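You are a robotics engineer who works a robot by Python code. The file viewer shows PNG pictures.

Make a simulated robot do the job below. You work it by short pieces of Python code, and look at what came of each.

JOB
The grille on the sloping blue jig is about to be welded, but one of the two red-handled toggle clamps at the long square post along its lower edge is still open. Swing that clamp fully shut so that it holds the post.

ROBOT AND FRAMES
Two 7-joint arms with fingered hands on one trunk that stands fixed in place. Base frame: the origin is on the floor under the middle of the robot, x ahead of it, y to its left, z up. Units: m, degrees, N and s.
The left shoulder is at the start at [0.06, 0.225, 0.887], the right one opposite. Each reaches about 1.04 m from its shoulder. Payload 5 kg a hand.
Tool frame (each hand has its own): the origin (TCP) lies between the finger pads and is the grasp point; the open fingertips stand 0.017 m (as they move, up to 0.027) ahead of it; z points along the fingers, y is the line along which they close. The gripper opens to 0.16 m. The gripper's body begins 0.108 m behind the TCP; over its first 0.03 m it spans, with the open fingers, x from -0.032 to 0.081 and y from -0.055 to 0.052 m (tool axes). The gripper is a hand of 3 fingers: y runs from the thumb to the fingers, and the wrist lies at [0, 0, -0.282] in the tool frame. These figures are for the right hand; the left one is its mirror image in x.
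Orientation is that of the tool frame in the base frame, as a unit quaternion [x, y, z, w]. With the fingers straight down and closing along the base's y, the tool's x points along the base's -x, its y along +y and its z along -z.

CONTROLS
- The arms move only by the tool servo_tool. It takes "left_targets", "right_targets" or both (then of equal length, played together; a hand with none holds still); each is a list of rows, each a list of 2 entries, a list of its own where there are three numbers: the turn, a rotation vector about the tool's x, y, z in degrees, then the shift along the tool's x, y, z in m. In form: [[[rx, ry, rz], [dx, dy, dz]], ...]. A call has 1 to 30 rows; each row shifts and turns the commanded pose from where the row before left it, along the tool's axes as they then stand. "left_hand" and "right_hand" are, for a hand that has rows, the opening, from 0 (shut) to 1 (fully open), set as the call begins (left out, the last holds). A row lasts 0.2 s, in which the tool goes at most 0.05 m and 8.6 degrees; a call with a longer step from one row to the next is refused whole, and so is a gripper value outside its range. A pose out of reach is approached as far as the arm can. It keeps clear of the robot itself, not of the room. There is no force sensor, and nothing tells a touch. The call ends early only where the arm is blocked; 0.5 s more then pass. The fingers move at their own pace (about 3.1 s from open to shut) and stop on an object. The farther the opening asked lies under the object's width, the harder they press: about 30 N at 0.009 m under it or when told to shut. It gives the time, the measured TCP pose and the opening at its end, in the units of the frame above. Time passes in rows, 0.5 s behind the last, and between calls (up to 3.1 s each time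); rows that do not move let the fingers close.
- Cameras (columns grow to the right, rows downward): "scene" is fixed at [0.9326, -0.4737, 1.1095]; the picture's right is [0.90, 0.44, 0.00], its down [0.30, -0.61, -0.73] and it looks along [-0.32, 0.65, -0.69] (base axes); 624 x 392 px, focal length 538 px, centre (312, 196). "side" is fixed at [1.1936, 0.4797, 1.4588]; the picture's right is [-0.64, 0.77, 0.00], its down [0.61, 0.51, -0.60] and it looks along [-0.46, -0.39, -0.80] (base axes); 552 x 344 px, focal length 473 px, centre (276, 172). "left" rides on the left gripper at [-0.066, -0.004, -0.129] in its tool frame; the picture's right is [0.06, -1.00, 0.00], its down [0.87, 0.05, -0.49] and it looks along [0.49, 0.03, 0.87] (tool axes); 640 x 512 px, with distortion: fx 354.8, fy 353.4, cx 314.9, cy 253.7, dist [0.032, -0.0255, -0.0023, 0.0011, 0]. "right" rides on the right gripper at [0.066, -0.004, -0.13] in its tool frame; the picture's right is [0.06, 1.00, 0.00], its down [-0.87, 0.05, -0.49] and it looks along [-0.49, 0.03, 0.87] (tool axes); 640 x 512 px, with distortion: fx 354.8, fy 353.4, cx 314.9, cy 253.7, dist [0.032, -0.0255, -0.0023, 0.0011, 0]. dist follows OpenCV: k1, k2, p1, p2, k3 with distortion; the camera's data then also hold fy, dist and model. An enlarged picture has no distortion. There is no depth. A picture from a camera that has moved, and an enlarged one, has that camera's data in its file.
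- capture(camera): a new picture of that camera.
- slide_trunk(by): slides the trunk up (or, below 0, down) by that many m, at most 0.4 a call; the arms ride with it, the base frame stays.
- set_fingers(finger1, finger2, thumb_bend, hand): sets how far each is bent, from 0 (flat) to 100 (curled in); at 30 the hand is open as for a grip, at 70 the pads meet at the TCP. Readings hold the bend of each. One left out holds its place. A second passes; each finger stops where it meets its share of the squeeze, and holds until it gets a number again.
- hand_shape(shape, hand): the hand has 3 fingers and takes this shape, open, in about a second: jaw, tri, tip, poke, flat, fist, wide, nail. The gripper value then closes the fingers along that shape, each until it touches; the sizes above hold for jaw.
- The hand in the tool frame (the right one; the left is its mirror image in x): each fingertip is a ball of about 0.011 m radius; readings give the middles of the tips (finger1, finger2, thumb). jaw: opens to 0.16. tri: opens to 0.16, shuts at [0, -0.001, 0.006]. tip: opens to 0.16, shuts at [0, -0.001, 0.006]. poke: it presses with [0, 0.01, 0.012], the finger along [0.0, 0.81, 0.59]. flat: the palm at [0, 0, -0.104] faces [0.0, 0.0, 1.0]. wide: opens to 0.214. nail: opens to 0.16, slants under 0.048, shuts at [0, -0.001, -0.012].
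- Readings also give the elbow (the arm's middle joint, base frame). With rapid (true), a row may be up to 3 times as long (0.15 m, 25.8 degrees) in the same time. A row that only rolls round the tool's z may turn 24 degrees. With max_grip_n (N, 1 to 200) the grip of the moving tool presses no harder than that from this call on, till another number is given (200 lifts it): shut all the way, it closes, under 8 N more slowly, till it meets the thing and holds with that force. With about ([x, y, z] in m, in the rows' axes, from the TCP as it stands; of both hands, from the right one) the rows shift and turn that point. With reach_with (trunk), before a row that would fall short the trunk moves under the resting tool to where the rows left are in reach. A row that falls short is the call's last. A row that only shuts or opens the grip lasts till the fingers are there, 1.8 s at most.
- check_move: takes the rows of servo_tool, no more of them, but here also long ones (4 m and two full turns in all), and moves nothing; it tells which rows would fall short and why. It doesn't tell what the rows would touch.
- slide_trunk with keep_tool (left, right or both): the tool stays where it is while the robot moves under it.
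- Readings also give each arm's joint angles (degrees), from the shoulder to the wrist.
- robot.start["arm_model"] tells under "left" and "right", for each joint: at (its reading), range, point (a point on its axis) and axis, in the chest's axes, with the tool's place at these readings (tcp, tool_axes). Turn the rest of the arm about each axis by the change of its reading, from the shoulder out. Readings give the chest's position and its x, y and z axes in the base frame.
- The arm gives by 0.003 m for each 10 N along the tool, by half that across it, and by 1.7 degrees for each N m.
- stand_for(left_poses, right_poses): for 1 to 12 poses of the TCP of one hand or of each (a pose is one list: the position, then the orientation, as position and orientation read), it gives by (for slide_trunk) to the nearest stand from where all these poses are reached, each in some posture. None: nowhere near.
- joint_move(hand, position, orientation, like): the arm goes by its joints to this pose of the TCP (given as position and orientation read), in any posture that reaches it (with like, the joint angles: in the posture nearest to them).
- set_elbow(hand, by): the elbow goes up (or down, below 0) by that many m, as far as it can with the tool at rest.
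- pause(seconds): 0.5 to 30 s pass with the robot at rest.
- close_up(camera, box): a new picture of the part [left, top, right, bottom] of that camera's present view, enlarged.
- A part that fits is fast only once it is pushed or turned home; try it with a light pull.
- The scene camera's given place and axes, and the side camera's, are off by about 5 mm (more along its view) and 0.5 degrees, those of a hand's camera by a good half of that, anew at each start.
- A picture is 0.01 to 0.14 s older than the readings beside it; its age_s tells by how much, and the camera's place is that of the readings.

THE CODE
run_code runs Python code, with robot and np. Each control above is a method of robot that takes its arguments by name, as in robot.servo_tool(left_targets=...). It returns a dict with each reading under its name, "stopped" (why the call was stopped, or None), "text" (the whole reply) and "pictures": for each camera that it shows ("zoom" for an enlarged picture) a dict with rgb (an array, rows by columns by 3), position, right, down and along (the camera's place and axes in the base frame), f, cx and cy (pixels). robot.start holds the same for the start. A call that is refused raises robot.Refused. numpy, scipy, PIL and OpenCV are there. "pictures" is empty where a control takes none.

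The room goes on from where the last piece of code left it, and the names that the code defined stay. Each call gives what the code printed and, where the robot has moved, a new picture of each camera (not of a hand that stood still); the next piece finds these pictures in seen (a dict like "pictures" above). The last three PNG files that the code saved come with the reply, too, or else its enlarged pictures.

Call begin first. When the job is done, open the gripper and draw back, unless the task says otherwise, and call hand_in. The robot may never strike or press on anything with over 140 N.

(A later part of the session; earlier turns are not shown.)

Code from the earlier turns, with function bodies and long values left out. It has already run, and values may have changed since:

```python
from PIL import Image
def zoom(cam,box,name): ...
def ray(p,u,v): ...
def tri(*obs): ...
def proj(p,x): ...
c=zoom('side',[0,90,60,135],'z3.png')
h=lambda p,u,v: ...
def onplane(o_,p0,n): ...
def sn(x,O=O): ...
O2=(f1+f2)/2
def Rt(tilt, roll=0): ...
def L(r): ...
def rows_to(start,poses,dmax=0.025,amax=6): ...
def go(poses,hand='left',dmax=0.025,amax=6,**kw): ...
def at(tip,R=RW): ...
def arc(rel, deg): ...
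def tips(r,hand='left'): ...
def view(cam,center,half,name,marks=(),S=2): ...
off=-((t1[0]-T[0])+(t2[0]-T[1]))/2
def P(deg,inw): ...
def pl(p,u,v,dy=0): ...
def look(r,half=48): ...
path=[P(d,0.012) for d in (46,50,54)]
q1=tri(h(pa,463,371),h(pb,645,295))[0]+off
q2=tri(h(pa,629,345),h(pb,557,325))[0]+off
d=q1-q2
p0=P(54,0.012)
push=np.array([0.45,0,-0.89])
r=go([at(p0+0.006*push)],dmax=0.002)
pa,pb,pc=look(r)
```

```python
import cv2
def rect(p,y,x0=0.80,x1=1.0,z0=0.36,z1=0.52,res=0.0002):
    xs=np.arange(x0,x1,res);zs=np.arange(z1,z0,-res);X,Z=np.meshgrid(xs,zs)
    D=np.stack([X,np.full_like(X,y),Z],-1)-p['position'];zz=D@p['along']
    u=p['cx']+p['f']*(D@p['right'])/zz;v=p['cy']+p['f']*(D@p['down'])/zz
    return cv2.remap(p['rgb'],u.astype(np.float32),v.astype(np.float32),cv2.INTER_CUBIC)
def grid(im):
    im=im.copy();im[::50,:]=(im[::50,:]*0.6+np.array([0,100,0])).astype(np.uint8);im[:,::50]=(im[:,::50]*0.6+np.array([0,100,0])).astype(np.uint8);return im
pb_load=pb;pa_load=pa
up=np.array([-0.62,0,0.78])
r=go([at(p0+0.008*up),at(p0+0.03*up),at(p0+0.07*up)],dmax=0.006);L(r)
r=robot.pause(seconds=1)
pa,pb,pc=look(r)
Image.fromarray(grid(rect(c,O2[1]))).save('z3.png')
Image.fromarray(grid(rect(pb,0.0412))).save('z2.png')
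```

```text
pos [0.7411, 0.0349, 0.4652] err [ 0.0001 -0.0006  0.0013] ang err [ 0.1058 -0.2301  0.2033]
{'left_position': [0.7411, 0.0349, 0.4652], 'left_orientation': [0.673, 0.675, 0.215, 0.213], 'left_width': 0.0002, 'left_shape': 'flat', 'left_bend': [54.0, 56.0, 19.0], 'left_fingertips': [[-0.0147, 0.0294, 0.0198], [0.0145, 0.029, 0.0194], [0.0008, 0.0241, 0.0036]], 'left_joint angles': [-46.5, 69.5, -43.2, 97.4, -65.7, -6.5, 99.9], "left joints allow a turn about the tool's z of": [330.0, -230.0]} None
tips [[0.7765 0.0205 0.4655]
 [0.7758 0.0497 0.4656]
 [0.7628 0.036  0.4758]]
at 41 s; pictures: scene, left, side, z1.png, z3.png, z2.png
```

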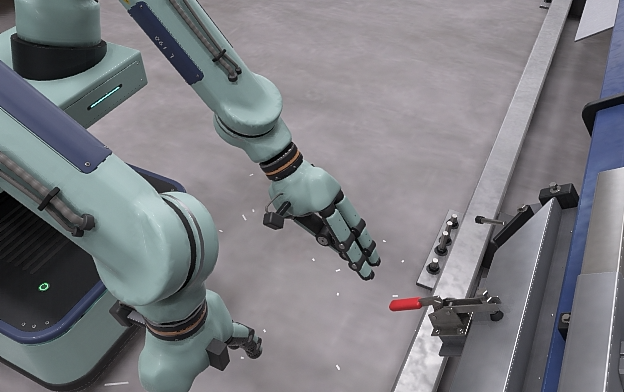

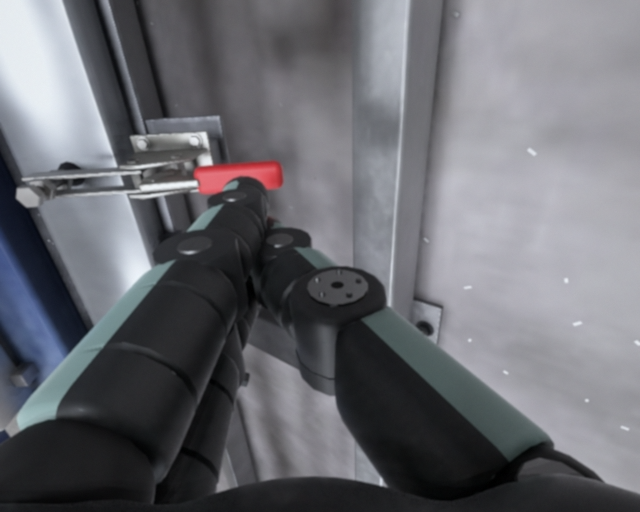

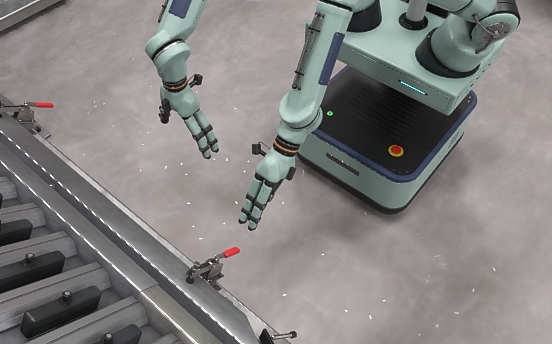

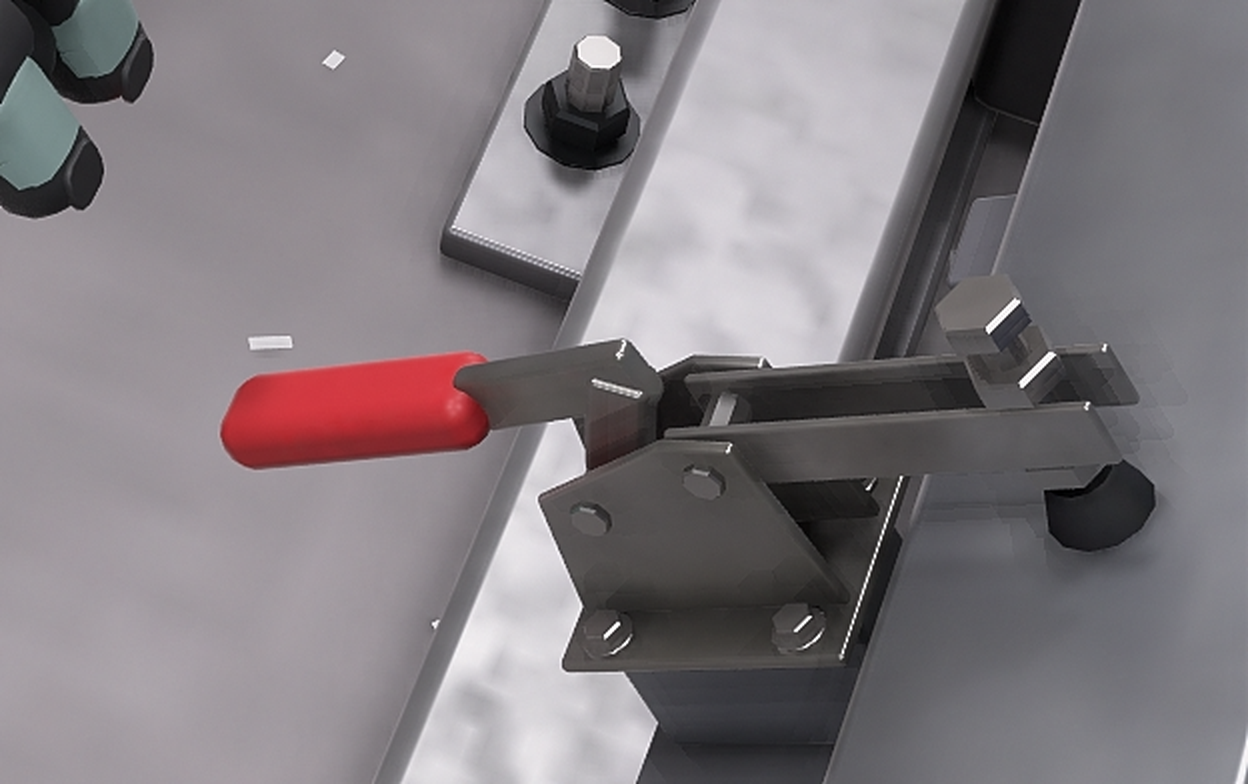

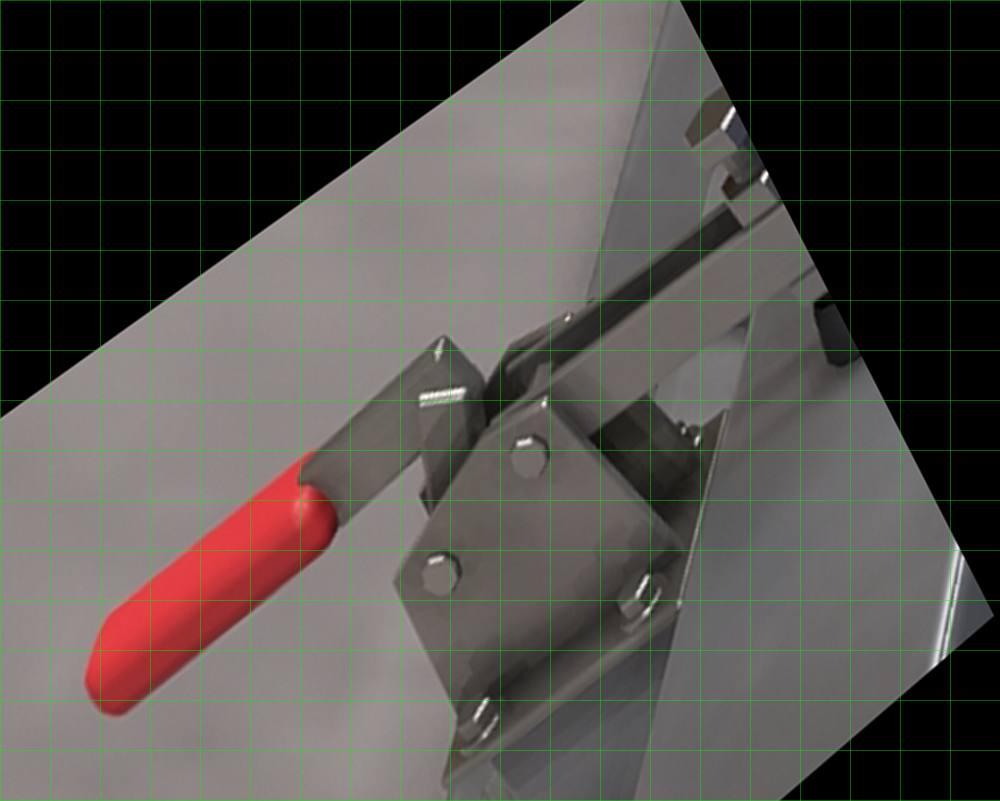

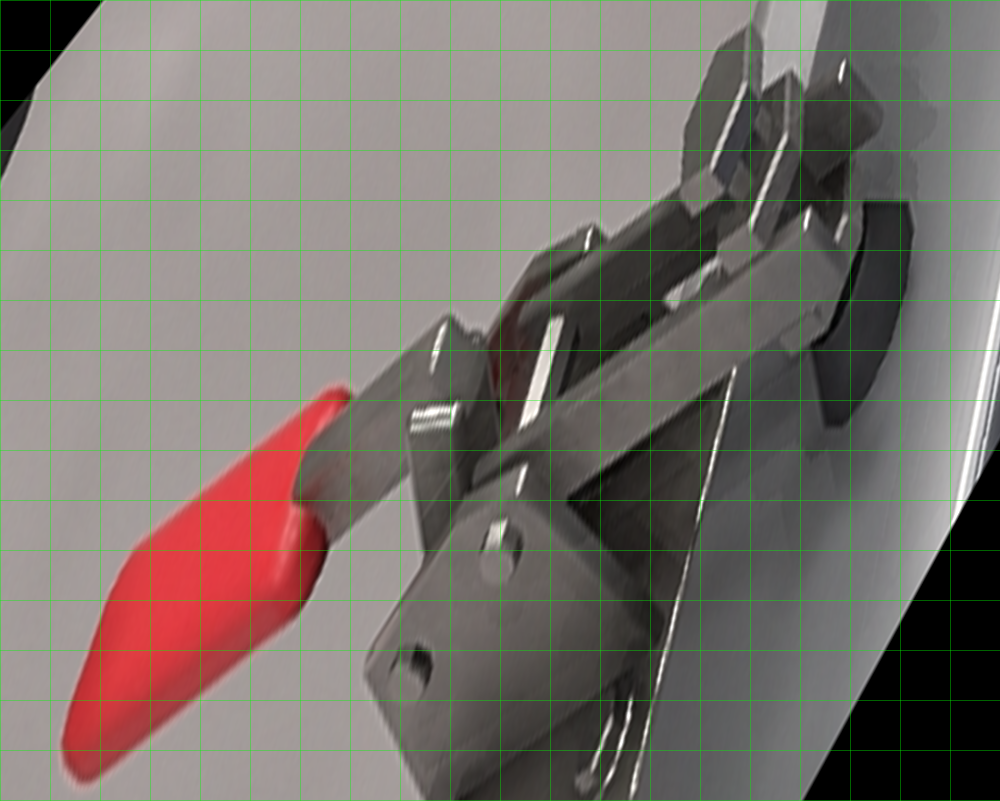

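```python
def zoomat(cam,center,W=104):
    base=robot.start['pictures'][cam];u,v=proj(base,center);Hh,Ww=base['rgb'].shape[:2]
    w=Ww/6;hh=Hh/6
    l=int(max(0,u-w/2));t=int(max(0,v-hh/2))
    return robot.close_up(camera=cam,box=[l,t,int(l+w),int(t+hh)])['pictures']['zoom']
def redang(p,y):
    im=rect(p,y,z0=0.34).astype(float);s=im[...,0]-0.5*(im[...,1]+im[...,2]);m=s>45
    cols=np.where(m.any(0))[0];x0,x1=cols.min(),cols.max();out=[]
    for top in (1,0):
        xs=np.arange(int(x0+(0.35 if top else 0.2)*(x1-x0)),int(x0+(0.8 if top else 0.7)*(x1-x0)))
        ys=[(np.where(m[:,x])[0].min() if top else np.where(m[:,x])[0].max()) for x in xs]
        k=np.polyfit(xs,ys,1);out.append(round(float(np.degrees(np.arctan(k[0]))),2))
    yy,xx=np.where(m)
    return out,(round(0.8+xx.mean()*0.0002,4),round(0.52-yy.mean()*0.0002,4))
ref=zoomat('side',[0.88,O2[1],0.43]);o1=zoomat('side',[0.88,0.0412,0.43]);o2=zoomat('scene',[0.88,0.0412,0.43])
print('ref',redang(ref,O2[1]),redang(c,O2[1]));print('ours side',redang(o1,0.0412),'scene',redang(o2,0.0412))
for p,n in ((ref,'z1.png'),(o1,'z2.png')):
    im=Image.fromarray(p['rgb']);im.resize((im.width*2,im.height*2),Image.LANCZOS).save(n)
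Image.fromarray(grid(rect(o2,0.0412))).save('z3.png')
```

```text
ref ([-39.09, -39.13], (np.float64(0.8416), np.float64(0.4025))) ([-39.19, -39.12], (np.float64(0.8415), np.float64(0.4022)))
ours side ([-39.4, -39.22], (np.float64(0.8399), np.float64(0.4007))) scene ([-38.93, -38.89], (np.float64(0.8409), np.float64(0.4024)))
at 41 s; pictures: z1.png, z2.png, z3.png
```

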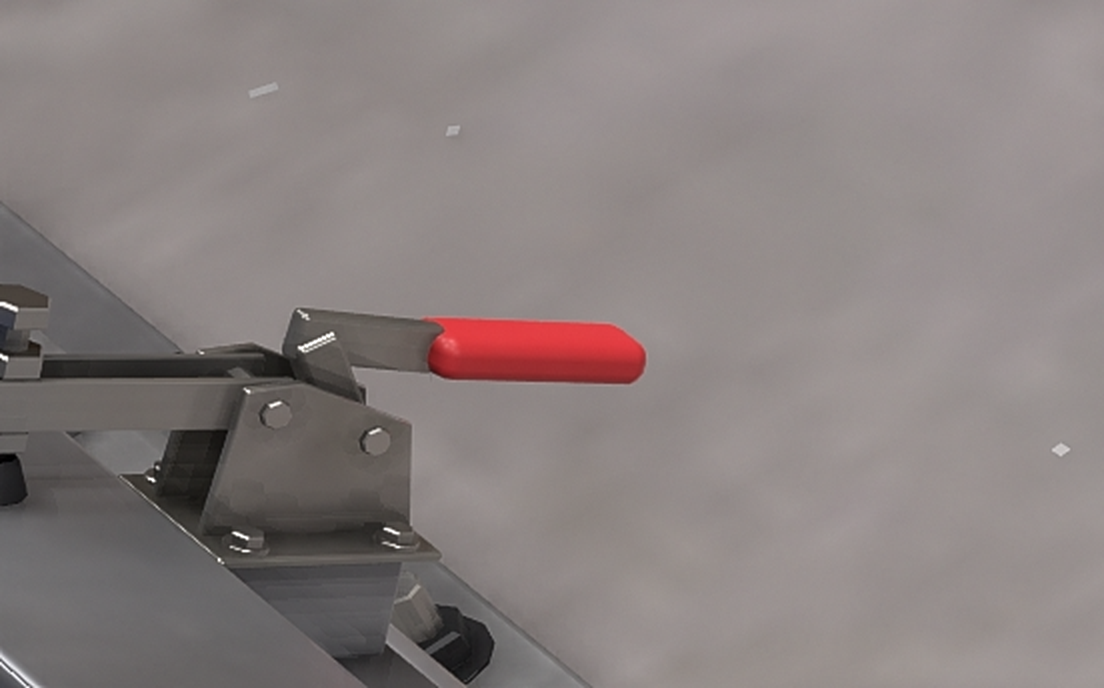

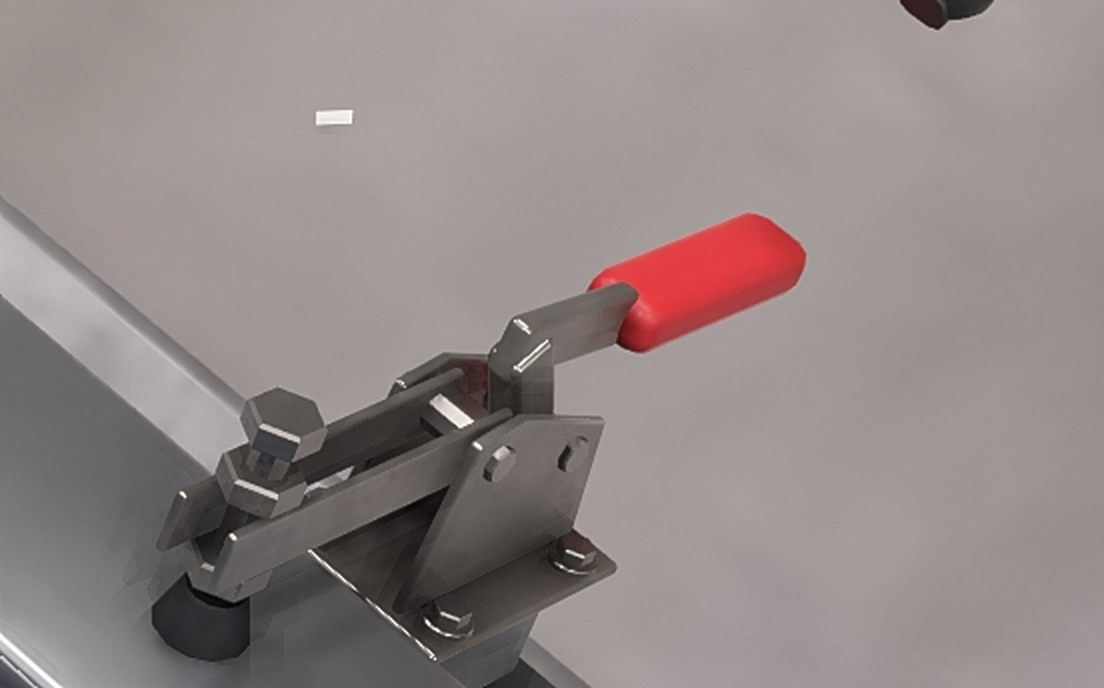

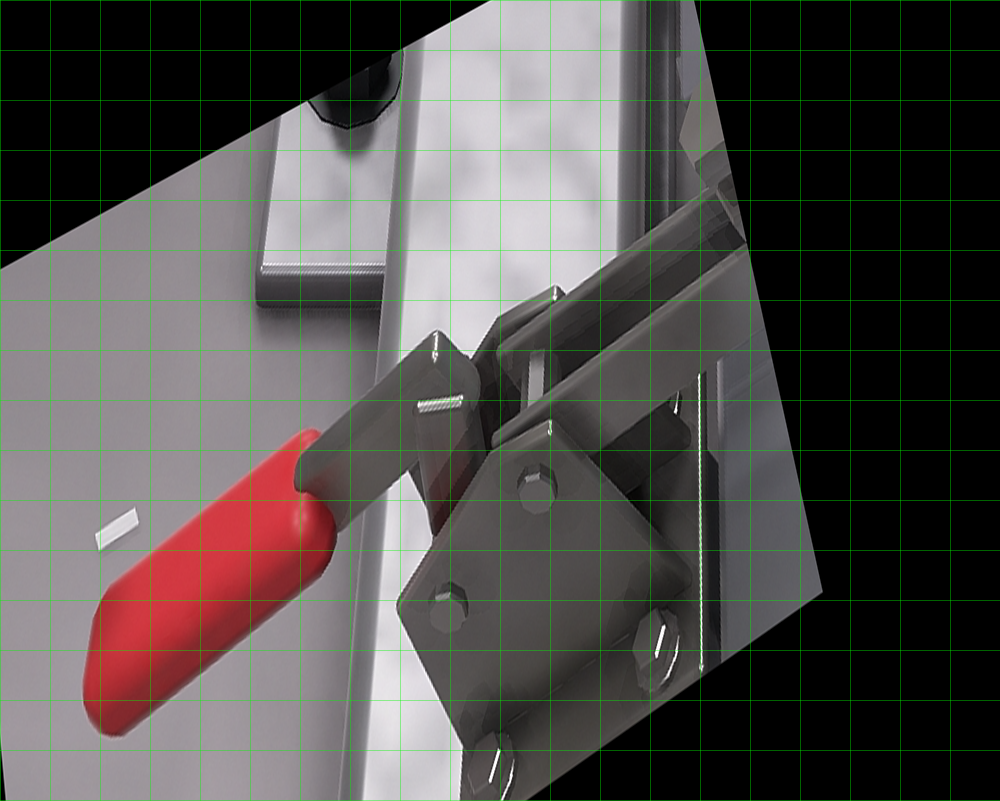

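```python
r=go([at([0.72,0.06,0.56]),at([0.68,0.20,0.58],Rt(20,90))])
r=robot.hand_shape(shape='jaw',hand='left')
r=robot.servo_tool(left_targets=[[[0,0,0],[0,0,0]]],left_hand=1)
r=robot.pause(seconds=3);L(r)
ref=zoomat('side',[0.88,O2[1],0.43]);o1=zoomat('side',[0.88,0.0412,0.43]);o2=zoomat('scene',[0.88,0.0412,0.43])
print('ref',redang(ref,O2[1]));print('ours side',redang(o1,0.0412),'scene',redang(o2,0.0412))
_=view('scene',[0.9,0.04,0.44],50,'z1.png',S=1)
```

```text
pos [0.645, 0.1998, 0.5892] err [-0.     -0.0002  0.0009] ang err [-0.2535  0.2094  0.0376]
{'left_position': [0.6459, 0.1994, 0.5894], 'left_orientation': [0.696, 0.697, 0.12, 0.123], 'left_width': 0.16, 'left_shape': 'jaw', 'left_bend': [30.0, 30.0, 30.0], 'left_fingertips': [[-0.0148, 0.0916, 0.0055], [0.0149, 0.0906, 0.0064], [-0.0001, -0.0917, 0.0041]], 'left_joint angles': [-8.6, 31.1, -3.1, 110.1, -53.7, 31.8, 33.6]} None
ref ([-39.36, -39.11], (np.float64(0.8416), np.float64(0.4025)))
ours side ([-39.34, -39.24], (np.float64(0.8398), np.float64(0.4006))) scene ([-38.97, -38.91], (np.float64(0.8409), np.float64(0.4024)))
at 48 s; pictures: scene, left, side, z1.png
```

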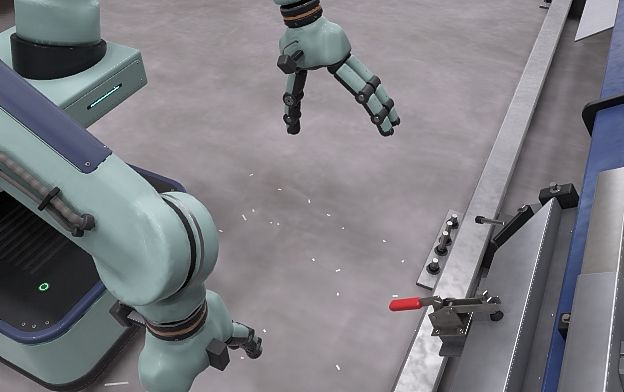

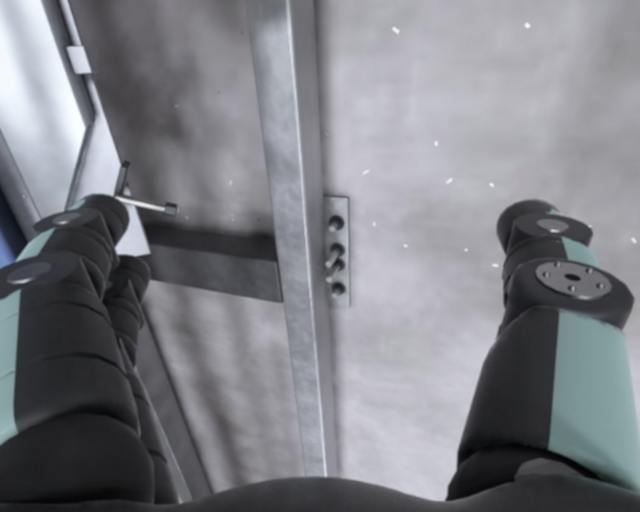

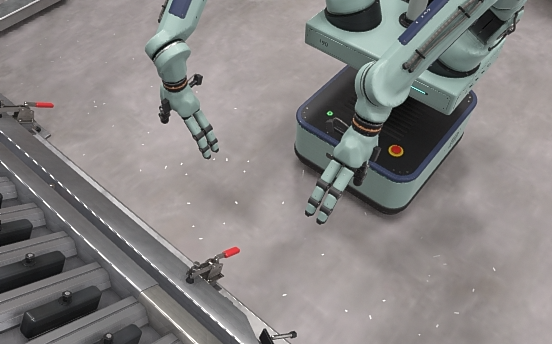

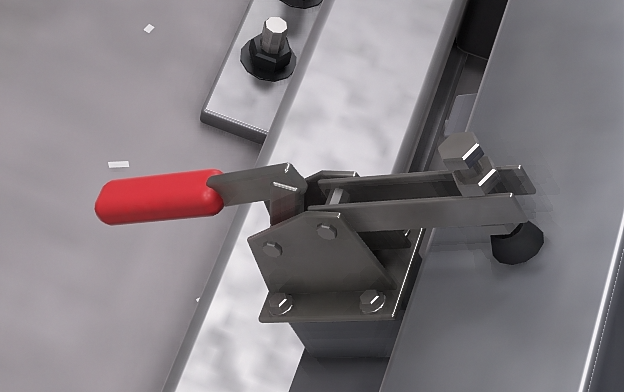

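Request:
hand_in()

```text
Handed in.
```

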